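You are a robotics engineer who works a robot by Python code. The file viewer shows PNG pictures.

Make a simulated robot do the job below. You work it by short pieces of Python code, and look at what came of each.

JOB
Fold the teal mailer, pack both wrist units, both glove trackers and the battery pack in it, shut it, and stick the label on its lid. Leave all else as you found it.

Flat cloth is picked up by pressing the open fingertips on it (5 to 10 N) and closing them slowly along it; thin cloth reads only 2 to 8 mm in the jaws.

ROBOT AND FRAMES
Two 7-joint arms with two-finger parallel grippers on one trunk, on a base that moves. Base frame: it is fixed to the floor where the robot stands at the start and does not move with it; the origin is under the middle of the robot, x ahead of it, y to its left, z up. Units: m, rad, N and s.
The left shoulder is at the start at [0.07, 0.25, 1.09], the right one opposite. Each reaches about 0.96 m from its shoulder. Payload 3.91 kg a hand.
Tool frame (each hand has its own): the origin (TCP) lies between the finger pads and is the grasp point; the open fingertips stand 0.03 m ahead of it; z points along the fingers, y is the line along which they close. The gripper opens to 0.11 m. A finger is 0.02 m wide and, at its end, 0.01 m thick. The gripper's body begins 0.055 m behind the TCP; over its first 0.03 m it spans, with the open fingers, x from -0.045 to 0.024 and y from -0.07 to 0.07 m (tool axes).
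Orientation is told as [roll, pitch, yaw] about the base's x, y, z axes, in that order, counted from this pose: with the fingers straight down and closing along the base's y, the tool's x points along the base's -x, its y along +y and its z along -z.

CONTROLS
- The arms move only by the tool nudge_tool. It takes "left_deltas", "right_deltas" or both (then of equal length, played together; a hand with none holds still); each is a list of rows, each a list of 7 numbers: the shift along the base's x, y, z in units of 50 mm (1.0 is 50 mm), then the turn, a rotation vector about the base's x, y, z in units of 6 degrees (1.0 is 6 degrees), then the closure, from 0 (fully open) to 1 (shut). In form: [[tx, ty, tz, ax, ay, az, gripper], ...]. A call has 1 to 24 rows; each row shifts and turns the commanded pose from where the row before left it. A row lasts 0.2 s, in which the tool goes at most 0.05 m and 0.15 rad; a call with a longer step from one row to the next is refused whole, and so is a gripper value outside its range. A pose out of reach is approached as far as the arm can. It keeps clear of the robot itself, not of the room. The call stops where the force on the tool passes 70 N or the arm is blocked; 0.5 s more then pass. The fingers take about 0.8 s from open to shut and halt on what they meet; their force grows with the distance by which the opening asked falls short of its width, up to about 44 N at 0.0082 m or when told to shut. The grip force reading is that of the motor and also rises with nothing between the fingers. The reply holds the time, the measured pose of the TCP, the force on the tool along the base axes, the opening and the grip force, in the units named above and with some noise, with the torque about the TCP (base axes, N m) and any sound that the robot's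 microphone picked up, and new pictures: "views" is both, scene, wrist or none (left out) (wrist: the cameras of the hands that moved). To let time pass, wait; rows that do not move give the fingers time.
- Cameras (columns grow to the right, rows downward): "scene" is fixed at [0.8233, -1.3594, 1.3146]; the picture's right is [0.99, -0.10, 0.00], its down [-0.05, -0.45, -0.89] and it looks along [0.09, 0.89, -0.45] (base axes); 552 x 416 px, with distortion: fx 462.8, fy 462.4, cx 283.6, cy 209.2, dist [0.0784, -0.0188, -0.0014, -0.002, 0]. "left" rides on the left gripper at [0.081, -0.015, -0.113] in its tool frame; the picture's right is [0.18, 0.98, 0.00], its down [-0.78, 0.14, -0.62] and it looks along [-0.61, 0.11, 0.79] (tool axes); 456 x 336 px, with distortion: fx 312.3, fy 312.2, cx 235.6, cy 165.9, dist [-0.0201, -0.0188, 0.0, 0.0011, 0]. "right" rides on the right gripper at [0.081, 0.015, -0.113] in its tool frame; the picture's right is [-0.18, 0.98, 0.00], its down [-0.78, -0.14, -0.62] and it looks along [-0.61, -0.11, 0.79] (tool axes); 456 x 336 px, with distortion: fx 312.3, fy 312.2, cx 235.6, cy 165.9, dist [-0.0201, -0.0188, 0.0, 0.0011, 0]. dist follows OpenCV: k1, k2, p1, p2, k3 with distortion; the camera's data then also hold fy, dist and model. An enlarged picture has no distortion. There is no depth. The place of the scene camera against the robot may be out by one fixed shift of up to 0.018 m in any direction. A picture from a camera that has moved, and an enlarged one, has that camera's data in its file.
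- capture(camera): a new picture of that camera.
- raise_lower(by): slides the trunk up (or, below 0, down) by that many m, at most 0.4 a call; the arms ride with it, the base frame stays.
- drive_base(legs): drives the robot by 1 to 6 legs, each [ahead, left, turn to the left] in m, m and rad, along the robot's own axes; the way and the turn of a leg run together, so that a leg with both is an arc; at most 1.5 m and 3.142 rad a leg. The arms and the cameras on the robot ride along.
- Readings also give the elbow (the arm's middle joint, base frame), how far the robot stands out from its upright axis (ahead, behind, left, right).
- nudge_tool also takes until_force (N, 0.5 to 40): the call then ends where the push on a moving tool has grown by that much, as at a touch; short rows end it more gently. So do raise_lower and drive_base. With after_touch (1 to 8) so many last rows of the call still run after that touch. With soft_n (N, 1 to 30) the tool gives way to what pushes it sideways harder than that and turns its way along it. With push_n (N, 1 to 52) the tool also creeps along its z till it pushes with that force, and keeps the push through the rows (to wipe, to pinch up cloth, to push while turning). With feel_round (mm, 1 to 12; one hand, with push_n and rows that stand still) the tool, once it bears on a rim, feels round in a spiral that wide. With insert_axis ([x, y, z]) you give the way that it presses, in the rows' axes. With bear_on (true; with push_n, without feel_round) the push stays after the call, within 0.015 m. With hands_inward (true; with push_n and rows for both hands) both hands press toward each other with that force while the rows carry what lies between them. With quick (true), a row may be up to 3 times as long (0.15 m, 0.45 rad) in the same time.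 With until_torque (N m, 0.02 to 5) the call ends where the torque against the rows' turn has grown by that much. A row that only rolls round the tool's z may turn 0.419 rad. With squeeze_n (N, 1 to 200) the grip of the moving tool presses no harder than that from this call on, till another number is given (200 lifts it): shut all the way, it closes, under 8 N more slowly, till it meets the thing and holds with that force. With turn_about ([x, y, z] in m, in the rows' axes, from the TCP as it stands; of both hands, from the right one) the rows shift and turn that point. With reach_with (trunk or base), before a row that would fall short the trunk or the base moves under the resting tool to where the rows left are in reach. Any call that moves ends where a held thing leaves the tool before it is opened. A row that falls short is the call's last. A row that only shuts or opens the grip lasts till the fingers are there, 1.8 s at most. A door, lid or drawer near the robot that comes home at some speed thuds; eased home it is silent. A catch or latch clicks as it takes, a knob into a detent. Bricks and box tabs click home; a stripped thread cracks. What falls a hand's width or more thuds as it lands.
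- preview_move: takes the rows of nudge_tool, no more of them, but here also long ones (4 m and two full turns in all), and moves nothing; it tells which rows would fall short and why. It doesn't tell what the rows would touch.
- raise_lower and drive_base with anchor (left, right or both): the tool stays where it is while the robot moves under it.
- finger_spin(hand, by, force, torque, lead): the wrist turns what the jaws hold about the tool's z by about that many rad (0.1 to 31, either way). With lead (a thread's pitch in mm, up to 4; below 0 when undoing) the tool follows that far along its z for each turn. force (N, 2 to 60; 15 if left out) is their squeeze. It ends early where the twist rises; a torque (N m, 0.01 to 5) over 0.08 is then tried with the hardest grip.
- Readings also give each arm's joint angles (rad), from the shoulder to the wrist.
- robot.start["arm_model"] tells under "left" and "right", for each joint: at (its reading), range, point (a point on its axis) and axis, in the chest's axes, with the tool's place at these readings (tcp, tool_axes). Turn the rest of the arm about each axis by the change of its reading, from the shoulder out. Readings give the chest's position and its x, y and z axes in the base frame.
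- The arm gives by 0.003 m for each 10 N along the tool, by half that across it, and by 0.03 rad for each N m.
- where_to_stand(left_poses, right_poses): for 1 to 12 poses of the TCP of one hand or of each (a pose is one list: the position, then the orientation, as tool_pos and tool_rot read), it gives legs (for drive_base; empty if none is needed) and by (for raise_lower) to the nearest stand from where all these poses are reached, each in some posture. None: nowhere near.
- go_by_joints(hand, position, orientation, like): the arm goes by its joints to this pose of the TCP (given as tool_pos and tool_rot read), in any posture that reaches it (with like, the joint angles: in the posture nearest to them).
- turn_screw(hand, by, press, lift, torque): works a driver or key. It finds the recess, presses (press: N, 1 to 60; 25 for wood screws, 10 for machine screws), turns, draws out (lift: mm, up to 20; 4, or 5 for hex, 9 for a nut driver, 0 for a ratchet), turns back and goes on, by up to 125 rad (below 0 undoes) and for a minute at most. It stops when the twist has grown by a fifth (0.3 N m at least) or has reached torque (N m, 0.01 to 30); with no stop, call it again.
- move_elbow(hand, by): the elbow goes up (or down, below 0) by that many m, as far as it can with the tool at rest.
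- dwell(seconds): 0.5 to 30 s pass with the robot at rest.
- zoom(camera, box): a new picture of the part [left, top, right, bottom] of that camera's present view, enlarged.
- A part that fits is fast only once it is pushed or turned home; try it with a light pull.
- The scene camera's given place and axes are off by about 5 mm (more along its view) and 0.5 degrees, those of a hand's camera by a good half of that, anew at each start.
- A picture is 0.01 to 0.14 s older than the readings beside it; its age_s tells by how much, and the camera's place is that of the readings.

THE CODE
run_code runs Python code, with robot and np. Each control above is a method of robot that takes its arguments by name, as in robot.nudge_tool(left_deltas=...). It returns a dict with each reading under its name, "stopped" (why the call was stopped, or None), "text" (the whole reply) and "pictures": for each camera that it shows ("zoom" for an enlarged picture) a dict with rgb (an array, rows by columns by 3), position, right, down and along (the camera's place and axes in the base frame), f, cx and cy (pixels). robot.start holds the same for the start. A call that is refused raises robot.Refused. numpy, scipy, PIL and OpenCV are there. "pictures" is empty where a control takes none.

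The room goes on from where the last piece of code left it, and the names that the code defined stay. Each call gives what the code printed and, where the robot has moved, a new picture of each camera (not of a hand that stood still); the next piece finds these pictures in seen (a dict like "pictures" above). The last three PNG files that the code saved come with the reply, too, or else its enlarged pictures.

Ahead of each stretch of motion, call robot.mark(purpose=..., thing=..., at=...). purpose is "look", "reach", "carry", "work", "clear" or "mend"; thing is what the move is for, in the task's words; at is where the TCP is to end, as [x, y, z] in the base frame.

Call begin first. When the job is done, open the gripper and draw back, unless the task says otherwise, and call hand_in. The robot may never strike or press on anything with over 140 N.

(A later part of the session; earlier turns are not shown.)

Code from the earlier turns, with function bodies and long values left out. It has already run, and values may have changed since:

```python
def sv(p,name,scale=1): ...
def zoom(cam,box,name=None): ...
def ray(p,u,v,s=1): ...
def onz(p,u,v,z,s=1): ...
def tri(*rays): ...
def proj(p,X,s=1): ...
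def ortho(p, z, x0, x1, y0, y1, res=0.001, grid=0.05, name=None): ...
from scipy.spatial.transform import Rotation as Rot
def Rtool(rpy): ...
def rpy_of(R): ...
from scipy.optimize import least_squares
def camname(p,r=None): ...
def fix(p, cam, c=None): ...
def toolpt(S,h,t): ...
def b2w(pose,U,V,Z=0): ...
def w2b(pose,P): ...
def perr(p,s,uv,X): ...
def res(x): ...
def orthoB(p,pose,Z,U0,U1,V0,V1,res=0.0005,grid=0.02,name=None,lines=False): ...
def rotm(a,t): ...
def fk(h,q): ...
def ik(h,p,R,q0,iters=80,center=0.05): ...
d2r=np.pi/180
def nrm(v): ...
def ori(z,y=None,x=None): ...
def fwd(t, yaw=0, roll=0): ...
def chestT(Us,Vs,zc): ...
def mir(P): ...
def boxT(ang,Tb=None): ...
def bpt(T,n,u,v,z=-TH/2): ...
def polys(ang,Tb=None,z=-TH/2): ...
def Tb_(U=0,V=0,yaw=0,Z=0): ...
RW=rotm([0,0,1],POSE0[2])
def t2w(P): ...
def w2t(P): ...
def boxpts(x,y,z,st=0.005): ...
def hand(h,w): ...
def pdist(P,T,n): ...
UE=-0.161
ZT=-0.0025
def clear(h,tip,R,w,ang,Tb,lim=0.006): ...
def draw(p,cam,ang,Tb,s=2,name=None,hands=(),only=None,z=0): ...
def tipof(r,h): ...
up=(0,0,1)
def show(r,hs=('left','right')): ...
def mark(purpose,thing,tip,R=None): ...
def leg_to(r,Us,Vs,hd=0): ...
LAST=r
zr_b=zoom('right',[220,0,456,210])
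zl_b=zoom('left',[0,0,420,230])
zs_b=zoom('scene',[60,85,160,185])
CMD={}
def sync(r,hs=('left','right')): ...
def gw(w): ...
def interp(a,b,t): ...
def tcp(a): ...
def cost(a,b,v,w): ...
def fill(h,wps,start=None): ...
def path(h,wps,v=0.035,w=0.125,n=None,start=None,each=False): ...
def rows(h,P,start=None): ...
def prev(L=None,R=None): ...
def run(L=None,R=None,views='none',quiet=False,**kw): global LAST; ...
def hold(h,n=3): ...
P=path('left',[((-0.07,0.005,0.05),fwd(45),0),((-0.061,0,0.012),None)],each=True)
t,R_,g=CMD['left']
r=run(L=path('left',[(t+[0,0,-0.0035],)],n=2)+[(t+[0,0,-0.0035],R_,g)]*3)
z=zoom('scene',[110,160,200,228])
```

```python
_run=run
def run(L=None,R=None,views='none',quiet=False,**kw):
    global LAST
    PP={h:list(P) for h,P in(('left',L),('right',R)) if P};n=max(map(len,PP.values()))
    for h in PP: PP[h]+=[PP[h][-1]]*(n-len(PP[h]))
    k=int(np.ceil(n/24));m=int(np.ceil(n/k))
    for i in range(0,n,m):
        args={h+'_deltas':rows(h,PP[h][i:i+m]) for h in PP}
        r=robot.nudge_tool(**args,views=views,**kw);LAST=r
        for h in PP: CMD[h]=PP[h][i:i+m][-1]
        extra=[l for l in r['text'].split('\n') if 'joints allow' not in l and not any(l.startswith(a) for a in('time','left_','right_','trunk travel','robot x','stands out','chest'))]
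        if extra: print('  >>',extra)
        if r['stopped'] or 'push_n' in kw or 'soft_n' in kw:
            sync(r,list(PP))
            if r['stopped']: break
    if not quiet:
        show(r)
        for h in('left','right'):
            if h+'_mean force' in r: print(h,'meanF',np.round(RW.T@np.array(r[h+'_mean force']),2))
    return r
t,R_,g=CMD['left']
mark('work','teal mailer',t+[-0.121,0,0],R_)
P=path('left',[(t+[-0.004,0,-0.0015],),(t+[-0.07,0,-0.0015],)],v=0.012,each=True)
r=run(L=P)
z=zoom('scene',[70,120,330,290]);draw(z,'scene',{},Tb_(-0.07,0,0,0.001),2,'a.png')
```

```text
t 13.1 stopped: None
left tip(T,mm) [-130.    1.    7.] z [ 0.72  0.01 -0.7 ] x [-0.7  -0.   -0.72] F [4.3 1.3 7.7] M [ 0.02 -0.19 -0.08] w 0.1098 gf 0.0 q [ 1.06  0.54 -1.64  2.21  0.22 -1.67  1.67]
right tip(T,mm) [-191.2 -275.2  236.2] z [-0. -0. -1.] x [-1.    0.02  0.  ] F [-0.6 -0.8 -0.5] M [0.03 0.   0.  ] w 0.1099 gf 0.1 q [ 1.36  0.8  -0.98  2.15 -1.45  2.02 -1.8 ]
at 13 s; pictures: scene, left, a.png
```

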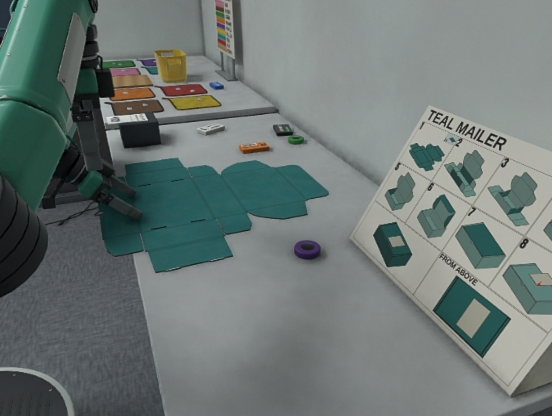

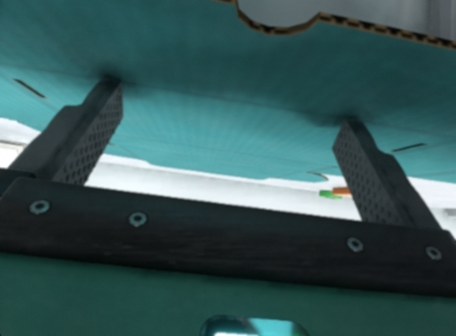

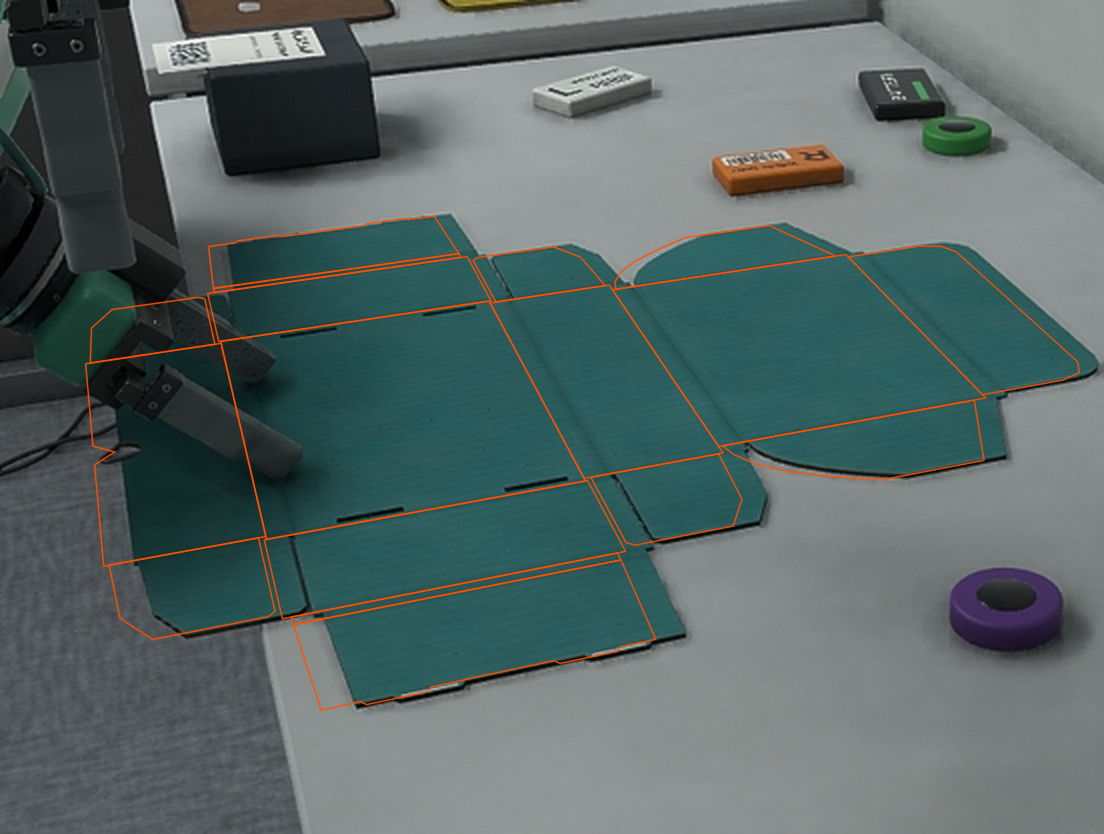

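```python
def fitbox(obs,ang,tb,free,verbose=True):
    """obs: (cam,pic,scale,uv,panel,u,v[,z]); tb=[U,V,yaw,Z]; free: names of angles or U,V,yaw,Z"""
    keys=['U','V','yaw','Z']
    def unpack(x):
        a=dict(ang);t=list(tb)
        for k,v in zip(free,x):
            if k in keys:t[keys.index(k)]=v
            else:a[k]=v
        return a,t
    def f(x):
        a,t=unpack(x);T=boxT(a,Tb_(*t));o=[]
        for ob in obs:
            cam,p,s,uv,n,u,v=ob[:7];zz=ob[7] if len(ob)>7 else 0
            o+=list(perr(fix(p,cam),s,uv,t2w(bpt(T,n,u,v,zz)))*1e3)
        return np.array(o)
    x0=[tb[keys.index(k)] if k in keys else ang.get(k,0) for k in free]
    so=least_squares(f,x0,x_scale=[0.001 if k in('U','V','Z') else 1 for k in free]);a,t=unpack(so.x)
    if verbose: print({k:round(float(v),4 if k in('U','V','Z') else 1) for k,v in zip(free,so.x)},'res mm',np.round(so.fun,1))
    return a,t
ANG={};TB=[-0.055,0,0,0.0]
ANG,TB=fitbox([('scene',z,2,(356,703),'iwR',-73.5,-278.5),('scene',z,2,(685,632),'iwR',73.5,-278.5),('scene',z,2,(1006,454),'lfR',279.5,-178.4),('scene',z,2,(450,213),'iwL',73.5,278.5),('scene',z,2,(784,223),'lfL',279.5,178.4)],ANG,TB,['U','V','yaw'])
z=zoom('scene',[90,175,170,262]);draw(z,'scene',{},Tb_(*TB),2,'a.png')
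```

```text
{'U': -0.057, 'V': 0.0014, 'yaw': 0.3} res mm [-0.1 -0.1  0.2 -0.1 -0.3  0.1  0.2  0.5 -0.  -0.4]
at 13 s; pictures: a.png
```

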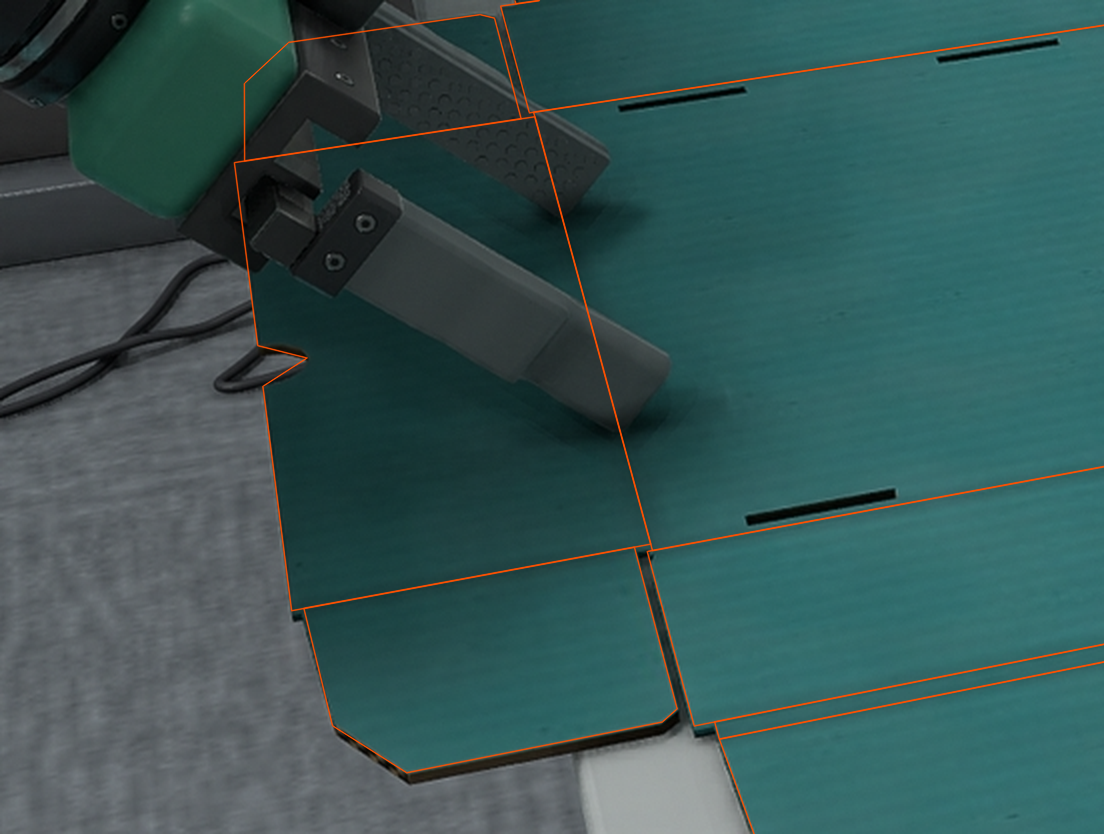

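```python
t,R_,g=CMD['left']
mark('work','teal mailer',t+[-0.06,0,0],R_)
P=path('left',[(t+[-0.06,0,0],)],v=0.009,each=True)
r=run(L=P+[P[-1]]*2)
z=zoom('scene',[70,120,330,290]);draw(z,'scene',{},Tb_(-0.117,0.0014,0.3,0.0),2,'a.png')
```

```text
t 15.1 stopped: None
left tip(T,mm) [-191.9   -0.8    5.4] z [ 0.71  0.   -0.7 ] x [-0.7  -0.   -0.71] F [ 1.7 -0.2  2.2] M [ 0.03 -0.03 -0.05] w 0.1098 gf 0.1 q [ 1.    0.51 -1.7   2.33  0.15 -1.81  1.74]
right tip(T,mm) [-190.9 -275.3  236.2] z [-0. -0. -1.] x [-1.    0.02  0.  ] F [-0.3  0.5  0.6] M [-0.01 -0.01 -0.01] w 0.1099 gf 0.1 q [ 1.36  0.8  -0.98  2.15 -1.45  2.02 -1.8 ]
left meanF [ 2.22 -0.    3.39]
right meanF [ 0.37  0.19 -0.33]
at 15 s; pictures: scene, left, a.png
```

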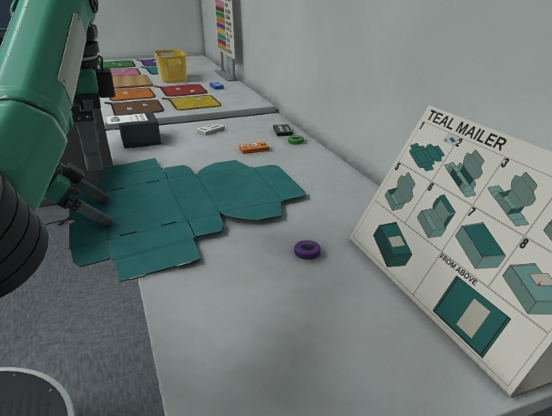

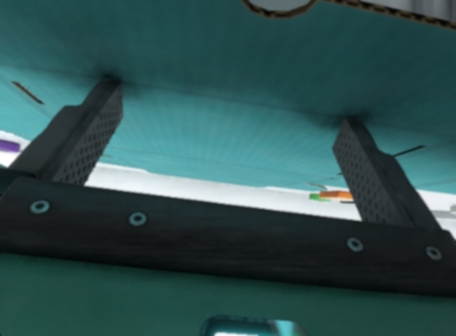

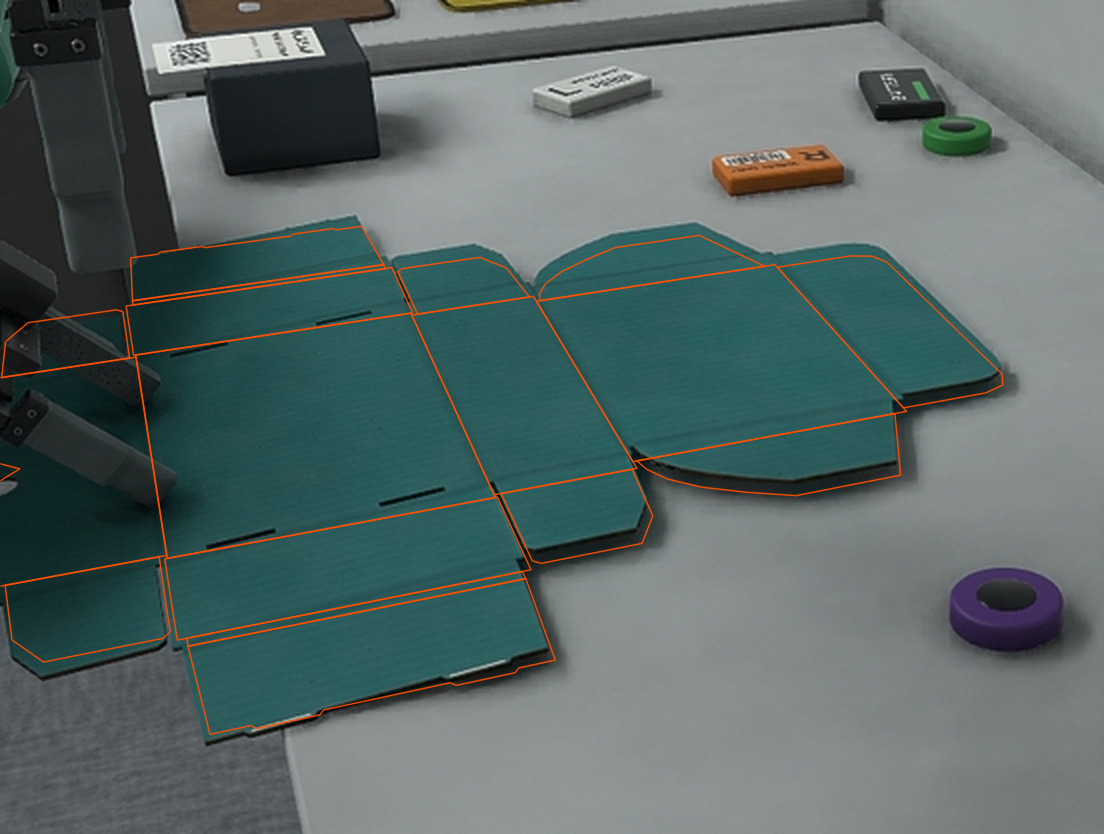

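```python
def Tb_(U=0,V=0,yaw=0,Z=0,pitch=0):
    M=np.eye(4);M[:3,:3]=rotm([0,0,1],yaw*d2r);M[:3,3]=[U,V,Z]
    if pitch:
        Q=np.eye(4);Q[:3,:3]=rotm([0,1,0],-pitch*d2r);p=np.array([UE+0.002,0,ZT]);Q[:3,3]=p-Q[:3,:3]@p;M=Q@M
    return M
TB=[-0.118,0.001,0.3,0.0]
def B(u,v,z): return (Tb_(*TB)@np.array([u,v,z,1]))[:3]
def backtip(th,r,v,off=0.015):
    a=th*d2r;return B(0.0795+r*np.cos(a)+off*np.sin(a),v,-0.001+r*np.sin(a)-off*np.cos(a))
Ru=ori((-0.35,0.9,-0.26),x=up)
for tip in [(0.085,-0.22,0.03),(0.075,-0.17,0.028),(0.068,-0.14,0.027),(0.06,-0.11,0.027)]:
    print(tip,clear('right',np.array(tip),Ru,0,{'back':-3.5,'lid':-1},Tb_(*TB,16),0.008))
for th in (25,35,45,60,75,90,105,120,130):
    Rr=ori((-0.4,0.9,-0.2),x=up)
    tip=backtip(th,0.10,-0.105)
    print(th,np.round(tip,3),clear('right',tip,Rr,0,{'back':th},Tb_(*TB),0.008),clear('left',B(0.025,0,0.007),fwd(45),0.11,{'back':th},Tb_(*TB),0.008))
```

```text
(0.085, -0.22, 0.03) []
(0.075, -0.17, 0.028) []
(0.068, -0.14, 0.027) []
(0.06, -0.11, 0.027) ['fin+/lfR:0', 'fin-/lfR:1', 'body/lfR:-1']
25 [ 0.059 -0.103  0.028] ['tip+/lid:4', 'tip+/lfR:4', 'fin+/lfR:0', 'tip-/lid:0', 'tip-/lfR:0', 'fin-/lfR:-1', 'body/lfR:-1', 'body/table:4'] ['tip+/base:-0', 'tip+/table:2', 'tip-/base:-0', 'tip-/table:2']
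35 [ 0.053 -0.103  0.044] ['tip+/lid:5', 'tip+/lfR:6', 'fin+/lfR:6', 'tip-/lid:-0', 'tip-/lfR:0', 'fin-/lfR:-1', 'body/lfR:-1'] ['tip+/base:-0', 'tip+/table:2', 'tip-/base:-0', 'tip-/table:2']
45 [ 0.043 -0.103  0.059] ['tip+/lid:6', 'tip+/lfR:7', 'tip-/lid:-0', 'tip-/lfR:1', 'fin-/lfR:-1', 'body/lfR:2'] ['tip+/base:-0', 'tip+/table:2', 'tip-/base:-0', 'tip-/table:2']
60 [ 0.025 -0.103  0.078] ['tip-/lid:0', 'tip-/lfR:1', 'fin-/lfR:1', 'body/lfR:8'] ['tip+/base:-0', 'tip+/table:2', 'tip-/base:-0', 'tip-/table:2']
75 [ 0.002 -0.103  0.092] ['tip-/lid:2', 'tip-/lfR:3', 'fin-/lfR:4'] ['tip+/base:-0', 'tip+/table:2', 'tip-/base:-0', 'tip-/table:2']
90 [-0.023 -0.104  0.099] ['tip-/lid:4', 'tip-/lfR:5', 'fin-/lfR:8'] ['tip+/base:-0', 'tip+/table:2', 'tip-/base:-0', 'tip-/table:2']
105 [-0.049 -0.104  0.099] ['tip-/lid:3', 'tip-/lfR:3'] ['tip+/base:-0', 'tip+/table:2', 'tip-/base:-0', 'tip-/table:2']
120 [-0.075 -0.104  0.093] ['tip-/lid:2', 'tip-/lfR:2', 'fin-/lfR:7'] ['tip+/base:-0', 'tip+/table:2', 'tip-/base:-0', 'tip-/table:2']
130 [-0.091 -0.104  0.085] ['tip-/lid:1', 'tip-/lfR:1', 'fin-/lfR:7'] ['tip+/base:-0', 'tip+/table:2', 'tip-/base:-0', 'tip-/table:2', 'body/lid:-1', 'wrist/lid:2', 'wrist/tuck:2']
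at 15 s; pictures: none, as the robot has not moved
```

```python
OBS={'purple':((0.16,-0.318),0.03,0.018),'orange':((0.252,0.265),0.055,0.018)}
def obsclear(h,tip,R,w,lim=0.01):
    o=[]
    for g,P in hand(h,w).items():
        P=(P-[0,0,.03])@R.T+tip
        for n,(c,rad,ht) in OBS.items():
            d=np.hypot(np.maximum(np.linalg.norm(P[:,:2]-c,axis=1)-rad,0),np.maximum(P[:,2]-ht,0)).min()
            if d<lim:o.append('%s/%s:%.0f'%(g,n,d*1e3))
        d=np.maximum(np.abs(P-[-0.065,0.47,0.035])-[0.06,0.06,0.042],0);d=np.linalg.norm(d,axis=1).min()
        if d<lim:o.append('%s/disp:%.0f'%(g,d*1e3))
    return o
def chk(h,P,ang,Tb,lim=0.006,step=1):
    for i,(tip,R,g) in list(enumerate(P))[::step]:
        o=clear(h,tip,R,(1-g)*.11,ang,Tb,lim)+obsclear(h,tip,R,(1-g)*.11)
        if o: print('row',i,np.round(tip*1e3),o)
PR=path('right',[((0.03,-0.235,0.10),Ru,1.0),((0.065,-0.195,0.033),)],each=True)
chk('right',PR,{'back':-3.5,'lid':-1},Tb_(*TB,16));print(len(PR))
t,R_,g=CMD['left']
PL=path('left',[(t+[0.001,0,-0.009],)],n=8)
prev(L=PL,R=PR)
```

```text
row 16 [  65. -195.   33.] ['body/purple:3']
17
every row is in reach
at 15 s; pictures: scene
```

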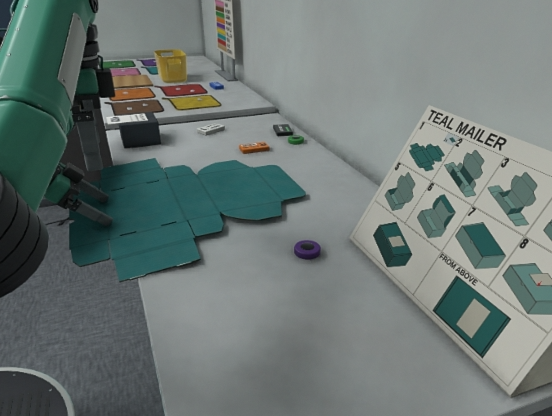

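```python
PR=path('right',[((0.03,-0.235,0.10),Ru,1.0),((0.057,-0.19,0.034),)],each=True)
chk('right',PR,{'back':-3.5,'lid':-1},Tb_(*TB,16))
mark('work','teal mailer',t+[0.001,0,-0.009],R_)
PL=path('left',[(t+[0.001,0,-0.009],)],n=8)
r=run(L=PL,R=PR[:-2])
z=zoom('scene',[60,100,320,296]);draw(z,'scene',{'back':-3.5,'lid':-1},Tb_(*TB,16),2,'a.png')
```

```text
row 16 [  57. -190.   34.] ['body/purple:8']
t 19.2 stopped: None
left tip(T,mm) [-192.    -0.8   -4.2] z [ 0.71  0.   -0.71] x [-0.71 -0.   -0.71] F [-0.7 -0.3  3. ] M [-0.06  0.01  0.04] w 0.1098 gf 0.1 q [ 1.    0.51 -1.71  2.32  0.14 -1.8   1.74]
right tip(T,mm) [  39.1 -218.3   77.4] z [-0.35  0.9  -0.26] x [-0.1   0.24  0.97] F [ 0.1  0.2 -0.3] M [ 0.01  0.04 -0.02] w 0.0 gf 33.8 q [ 1.11  0.45 -1.08  0.77 -0.76  1.69 -1.73]
at 19 s; pictures: scene, right, left, a.png
```

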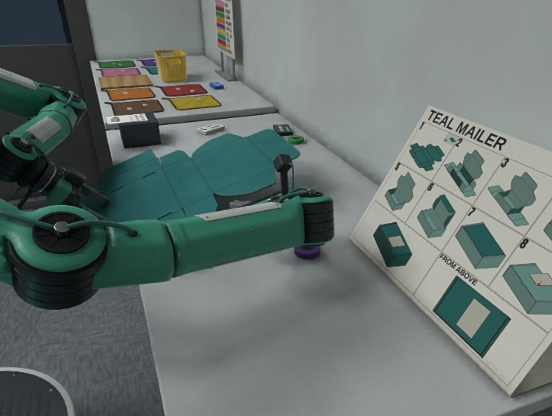

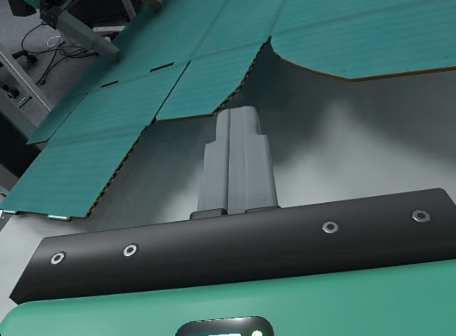

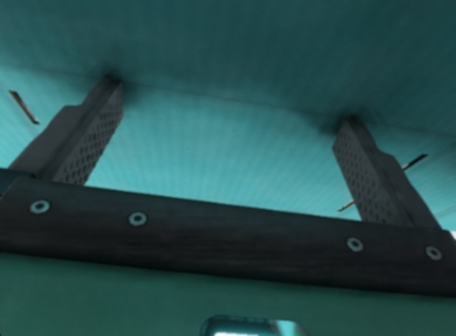

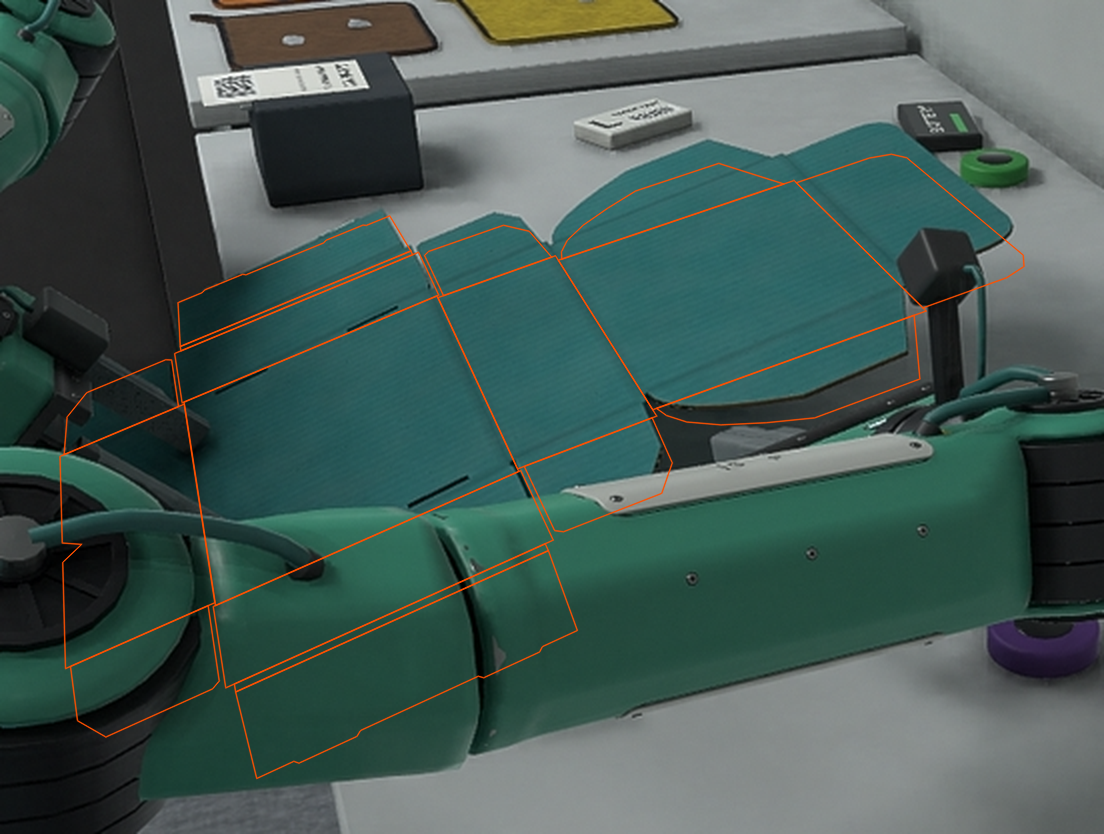

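```python
mark('reach','teal mailer back wall',(0.057,-0.118,0.034),Ru)
PR=path('right',[((0.057,-0.19,0.036),),((0.057,-0.118,0.034),)],v=0.025,each=True)
chk('right',PR,{'back':-3,'lid':-1},Tb_(*TB,17.5),0.004)
r=run(R=PR,quiet=True);show(r,['right'])
mark('work','teal mailer base',(-0.093,0,0.008),fwd(45))
t,R_,g=CMD['left']
PL=path('left',[(t+[0,0,0.012],)],n=3)
PL+=path('left',[((-0.17,0,0.035),),((-0.10,0,0.045),)],start=PL[-1],v=0.03,each=True)
PL+=path('left',[((-0.093,0,0.002),)],start=PL[-1],v=0.008)
r=run(L=PL+[PL[-1]]*3)
z=zoom('scene',[60,100,320,296]);draw(z,'scene',{'back':25},Tb_(*TB),2,'a.png')
```

```text
row 2 [  57. -190.   36.] ['body/purple:10']
row 5 [  57. -118.   34.] ['fin+/lfR:3', 'body/lfR:-1']
t 21.0 stopped: None
right tip(T,mm) [  57.2 -116.5   34.4] z [-0.35  0.9  -0.26] x [-0.09  0.24  0.97] F [0.3 0.2 0.2] M [-0.   -0.01  0.  ] w 0.0 gf 34.3 q [ 1.11  0.22 -1.1   0.56 -0.81  1.62 -1.8 ]
t 24.4 stopped: None
left tip(T,mm) [-92.   -1.3   8. ] z [ 0.72  0.   -0.7 ] x [-0.7  -0.   -0.72] F [ 0.5  0.3 15.2] M [ 0.06 -0.25  0.02] w 0.1098 gf 0.0 q [ 1.07  0.54 -1.6   2.13  0.25 -1.6   1.62]
right tip(T,mm) [  57.  -116.6   33.4] z [-0.35  0.9  -0.26] x [-0.09  0.24  0.97] F [-2.  -0.3 -4.8] M [-0.06 -0.12  0.01] w 0.0 gf 34.2 q [ 1.11  0.22 -1.11  0.54 -0.81  1.62 -1.81]
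left meanF [-0.01  0.37 15.  ]
right meanF [-1.1  -0.59 -4.48]
at 24 s; pictures: scene, right, left, a.png
```

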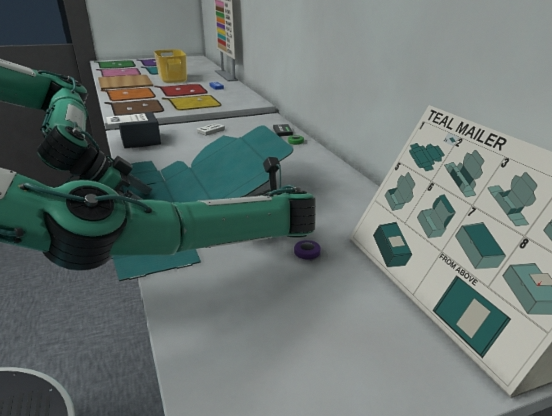

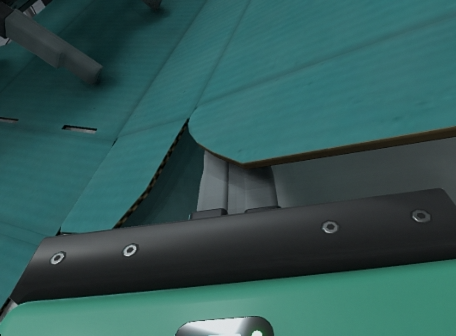

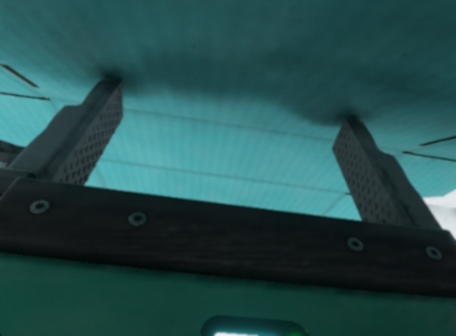

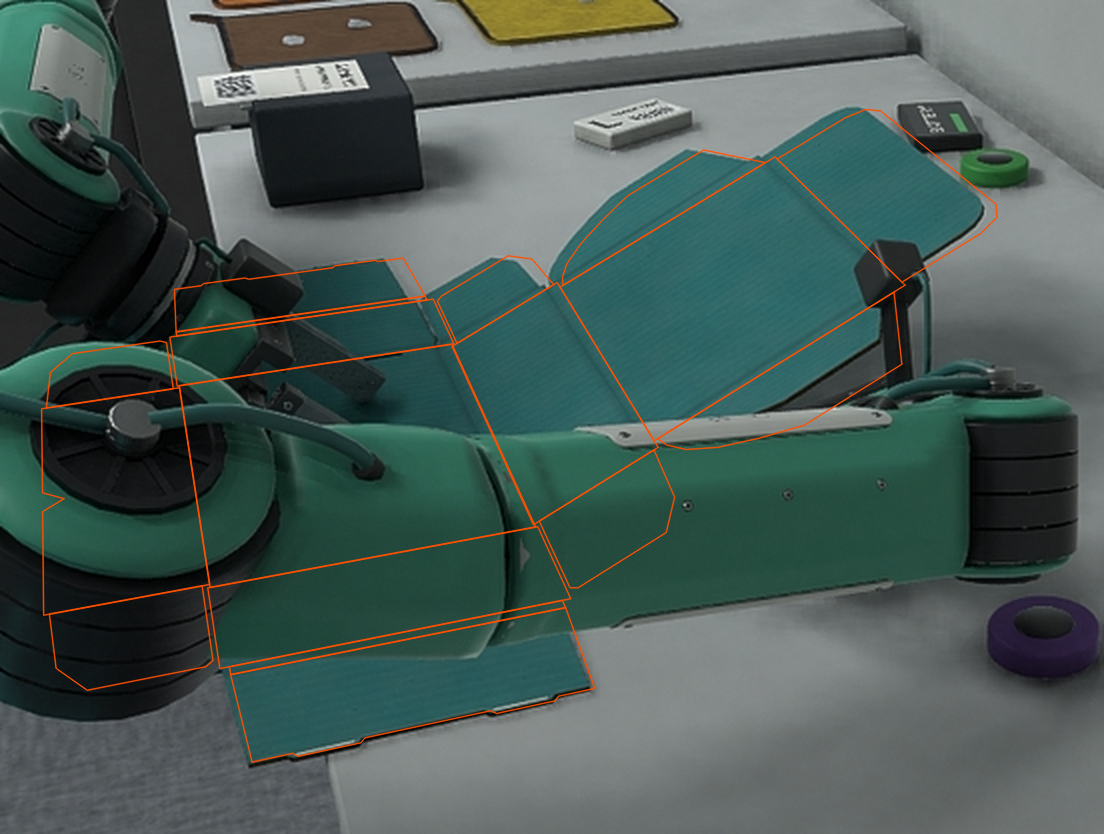

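```python
zr=zoom('right',[0,0,456,336])
draw(zr,'right',{'back':25},Tb_(*TB),2.4,'b.png')
ob=[('scene',z,2,(249,763),'iwR',-73.5,-278.5),('scene',z,2,(593,686),'iwR',73.5,-278.5),('scene',z,2,(386,259),'iwL',73.5,278.5),('scene',z,2,(690,150),'lfL',279.5,178.4),('scene',z,2,(497,256),'beL',136.4,195),('scene',z,2,(765,157),'lid',310,112),('scene',z,2,(881,337),'lfR',279.5,-178.4)]
ANG,TB=fitbox(ob,{'back':25},TB,['U','V','yaw','back','lid','lfR'])
draw(z,'scene',ANG,Tb_(*TB),2,'a.png');draw(zr,'right',ANG,Tb_(*TB),2.4,'b.png')
```

```text
{'U': -0.1229, 'V': 0.0014, 'yaw': 1.2, 'back': 24.1, 'lid': 0.7, 'lfR': 14.0} res mm [ 0.7 -0.1 -0.3  0.1  1.7 -0.2  0.4  0.4 -1.2  0.5 -1.3  0.2 -0.1  0. ]
at 24 s; pictures: a.png, b.png
```

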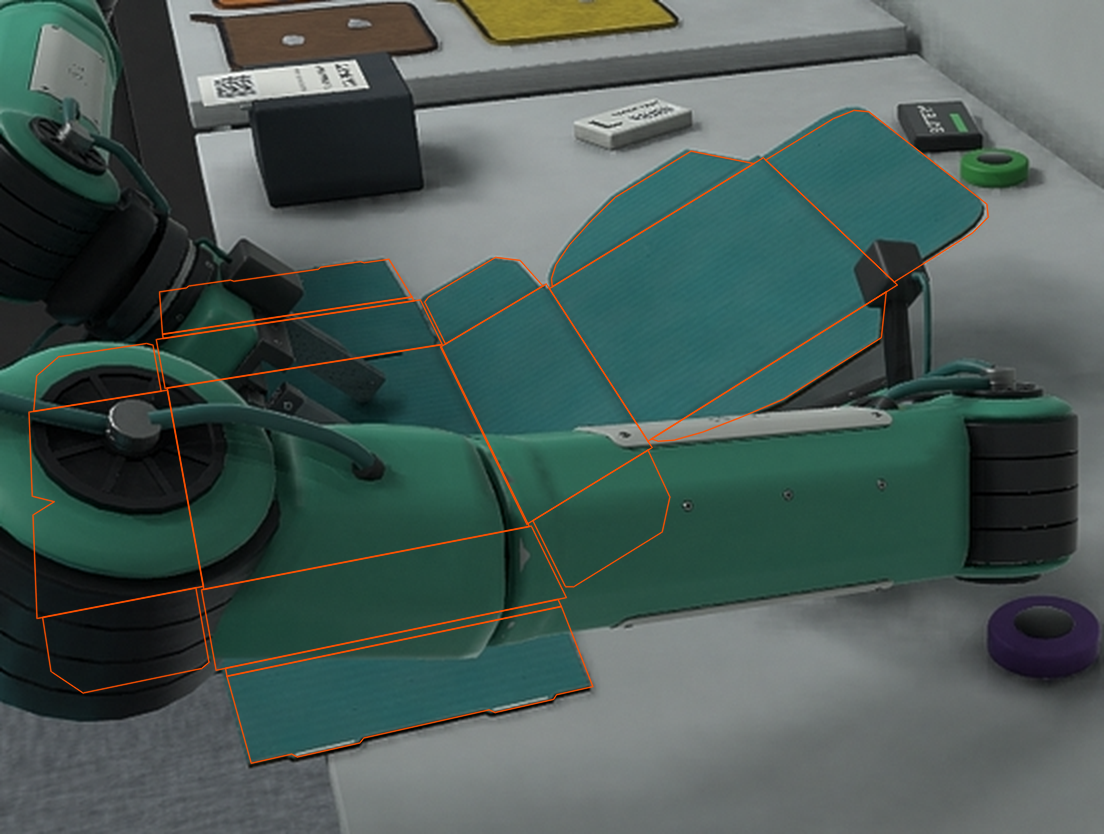

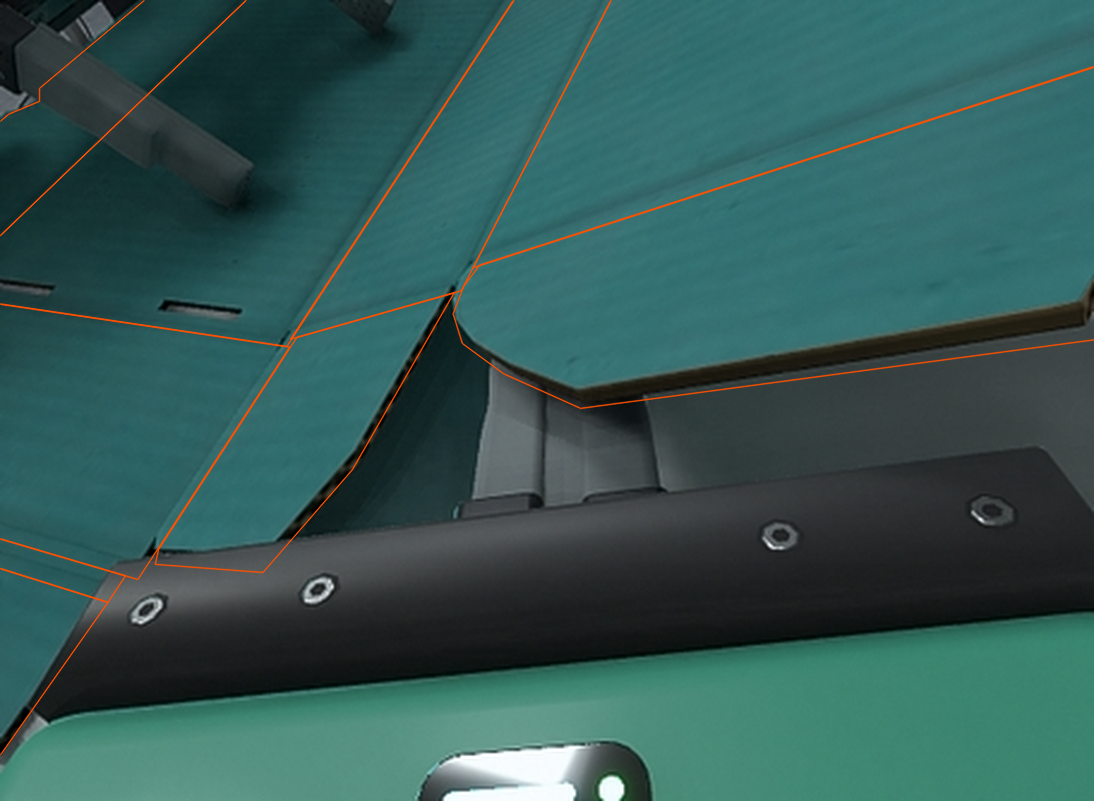

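```python
TB[2]=1.5
t,R_,g=CMD['left']
PL=path('left',[(t+[0,0,-0.004],)],n=2)
Rb=ori((-0.42,0.89,-0.18),x=up)
wp=[(backtip(th,0.098,v),Rr) for th,v,Rr in[(33,-0.117,Ru),(42,-0.112,Rb),(52,-0.106,Rb),(62,-0.102,Rb)]]
mark('work','teal mailer back wall',backtip(90,0.095,-0.1),Rb)
PR=[CMD['right']]+path('right',wp,v=0.012,each=True)
r=run(L=PL,R=PR+[PR[-1]]*3)
wp=[(backtip(th,0.095,-0.10),Rb) for th in(72,81,90)]
PR=path('right',wp,v=0.012,each=True)
if np.linalg.norm(r['right_mean force'])<9:
    r=run(R=PR+[PR[-1]]*3)
z=zoom('scene',[40,60,320,271]);draw(z,'scene',{'back':90},Tb_(*TB),2,'a.png')
```

```text
t 26.7 stopped: None
left tip(T,mm) [-92.7  -1.5   9.3] z [ 0.72  0.   -0.69] x [-0.69 -0.   -0.72] F [ 0.8 -0.1 25.2] M [ 0.16 -0.39 -0.05] w 0.1098 gf 0.1 q [ 1.07  0.54 -1.6   2.13  0.24 -1.6   1.62]
right tip(T,mm) [ 17.7 -97.   79.2] z [-0.42  0.89 -0.18] x [-0.08  0.16  0.98] F [ 1.5 -0.  -2.2] M [-0.04 -0.04 -0.01] w 0.0 gf 33.3 q [ 1.07  0.3  -1.07  0.82 -0.76  1.59 -1.68]
left meanF [ 0.49 -0.55 24.81]
right meanF [ 1.63 -1.7  -2.24]
t 28.6 stopped: None
left tip(T,mm) [-92.7  -1.3   9.3] z [ 0.73  0.   -0.69] x [-0.69 -0.   -0.73] F [-0.7 -0.2 25.1] M [ 0.16 -0.37  0.04] w 0.1098 gf 0.1 q [ 1.08  0.54 -1.61  2.13  0.25 -1.6   1.63]
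right tip(T,mm) [-25.5 -95.1  94.5] z [-0.42  0.89 -0.18] x [-0.08  0.16  0.98] F [ 3.6  1.4 -1.9] M [-0.05 -0.02 -0.06] w 0.0 gf 33.8 q [ 1.01  0.43 -1.08  1.11 -0.73  1.46 -1.59]
left meanF [ 0.52 -0.63 24.86]
right meanF [ 2.02  0.75 -2.08]
at 29 s; pictures: scene, right, a.png
```

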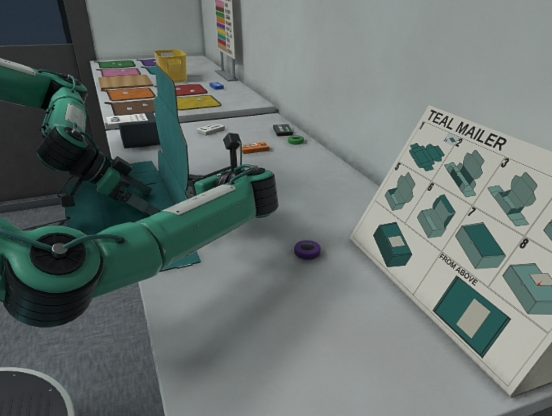

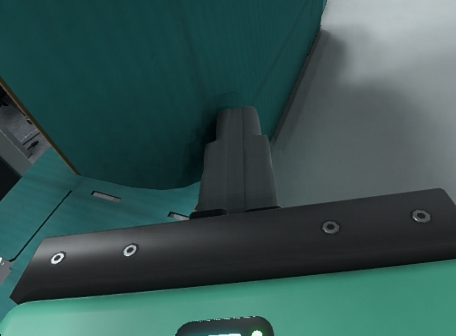

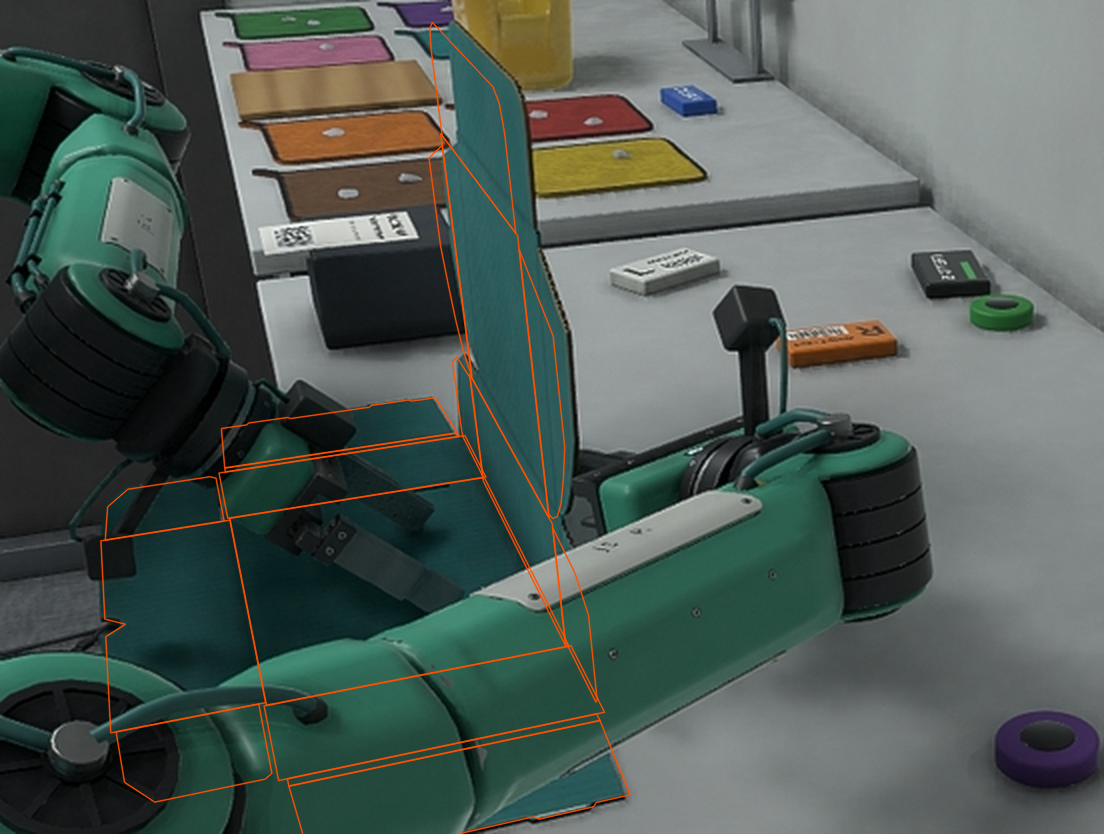

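```python
mark('work','teal mailer back wall',backtip(110,0.093,-0.1),Rb)
PR=path('right',[(backtip(th,0.093,-0.10),Rb) for th in(100,110)],v=0.012,each=True)
r=run(R=PR+[PR[-1]]*3)
z110=zoom('scene',[90,55,220,230]);zr110=zoom('right',[0,0,456,336])
PR=path('right',[(backtip(95,0.09,-0.10),Rb),(backtip(75,0.08,-0.12,0.02),Rb)],v=0.02,each=True)
r=run(R=PR)
z=zoom('scene',[90,55,220,230]);zr=zoom('right',[0,0,456,336])
draw(z110,'scene',{'back':107},Tb_(*TB),2,'a.png');draw(z,'scene',{'back':90},Tb_(*TB),2,'b.png');draw(zr,'right',{'back':90},Tb_(*TB),2.4,'c.png')
```

```text
t 30.1 stopped: None
left tip(T,mm) [-92.8  -1.4   9.3] z [ 0.72  0.   -0.69] x [-0.69 -0.   -0.72] F [ 0.2  0.7 24.5] M [ 0.09 -0.31  0.01] w 0.1098 gf 0.1 q [ 1.08  0.54 -1.61  2.13  0.25 -1.6   1.63]
right tip(T,mm) [-58.1 -95.1  91.2] z [-0.42  0.89 -0.18] x [-0.08  0.16  0.98] F [ 2.3  0.6 -0.9] M [-0.01 -0.07  0.  ] w 0.0 gf 33.9 q [ 0.96  0.49 -1.08  1.26 -0.74  1.39 -1.55]
left meanF [ 0.43  0.02 24.73]
right meanF [ 2.29  0.95 -1.07]
t 31.5 stopped: None
left tip(T,mm) [-93.   -1.4   9.3] z [ 0.72  0.   -0.69] x [-0.69 -0.   -0.72] F [-0.1  1.1 24.7] M [ 0.15 -0.35  0.  ] w 0.1098 gf 0.0 q [ 1.08  0.54 -1.61  2.13  0.25 -1.6   1.63]
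right tip(T,mm) [  -1.8 -116.    70.5] z [-0.42  0.89 -0.18] x [-0.08  0.16  0.98] F [ 0.7  1.1 -0.7] M [-0.    0.02 -0.06] w 0.0 gf 33.7 q [ 1.03  0.38 -1.08  0.93 -0.74  1.56 -1.67]
at 32 s; pictures: scene, right, a.png, b.png, c.png
```

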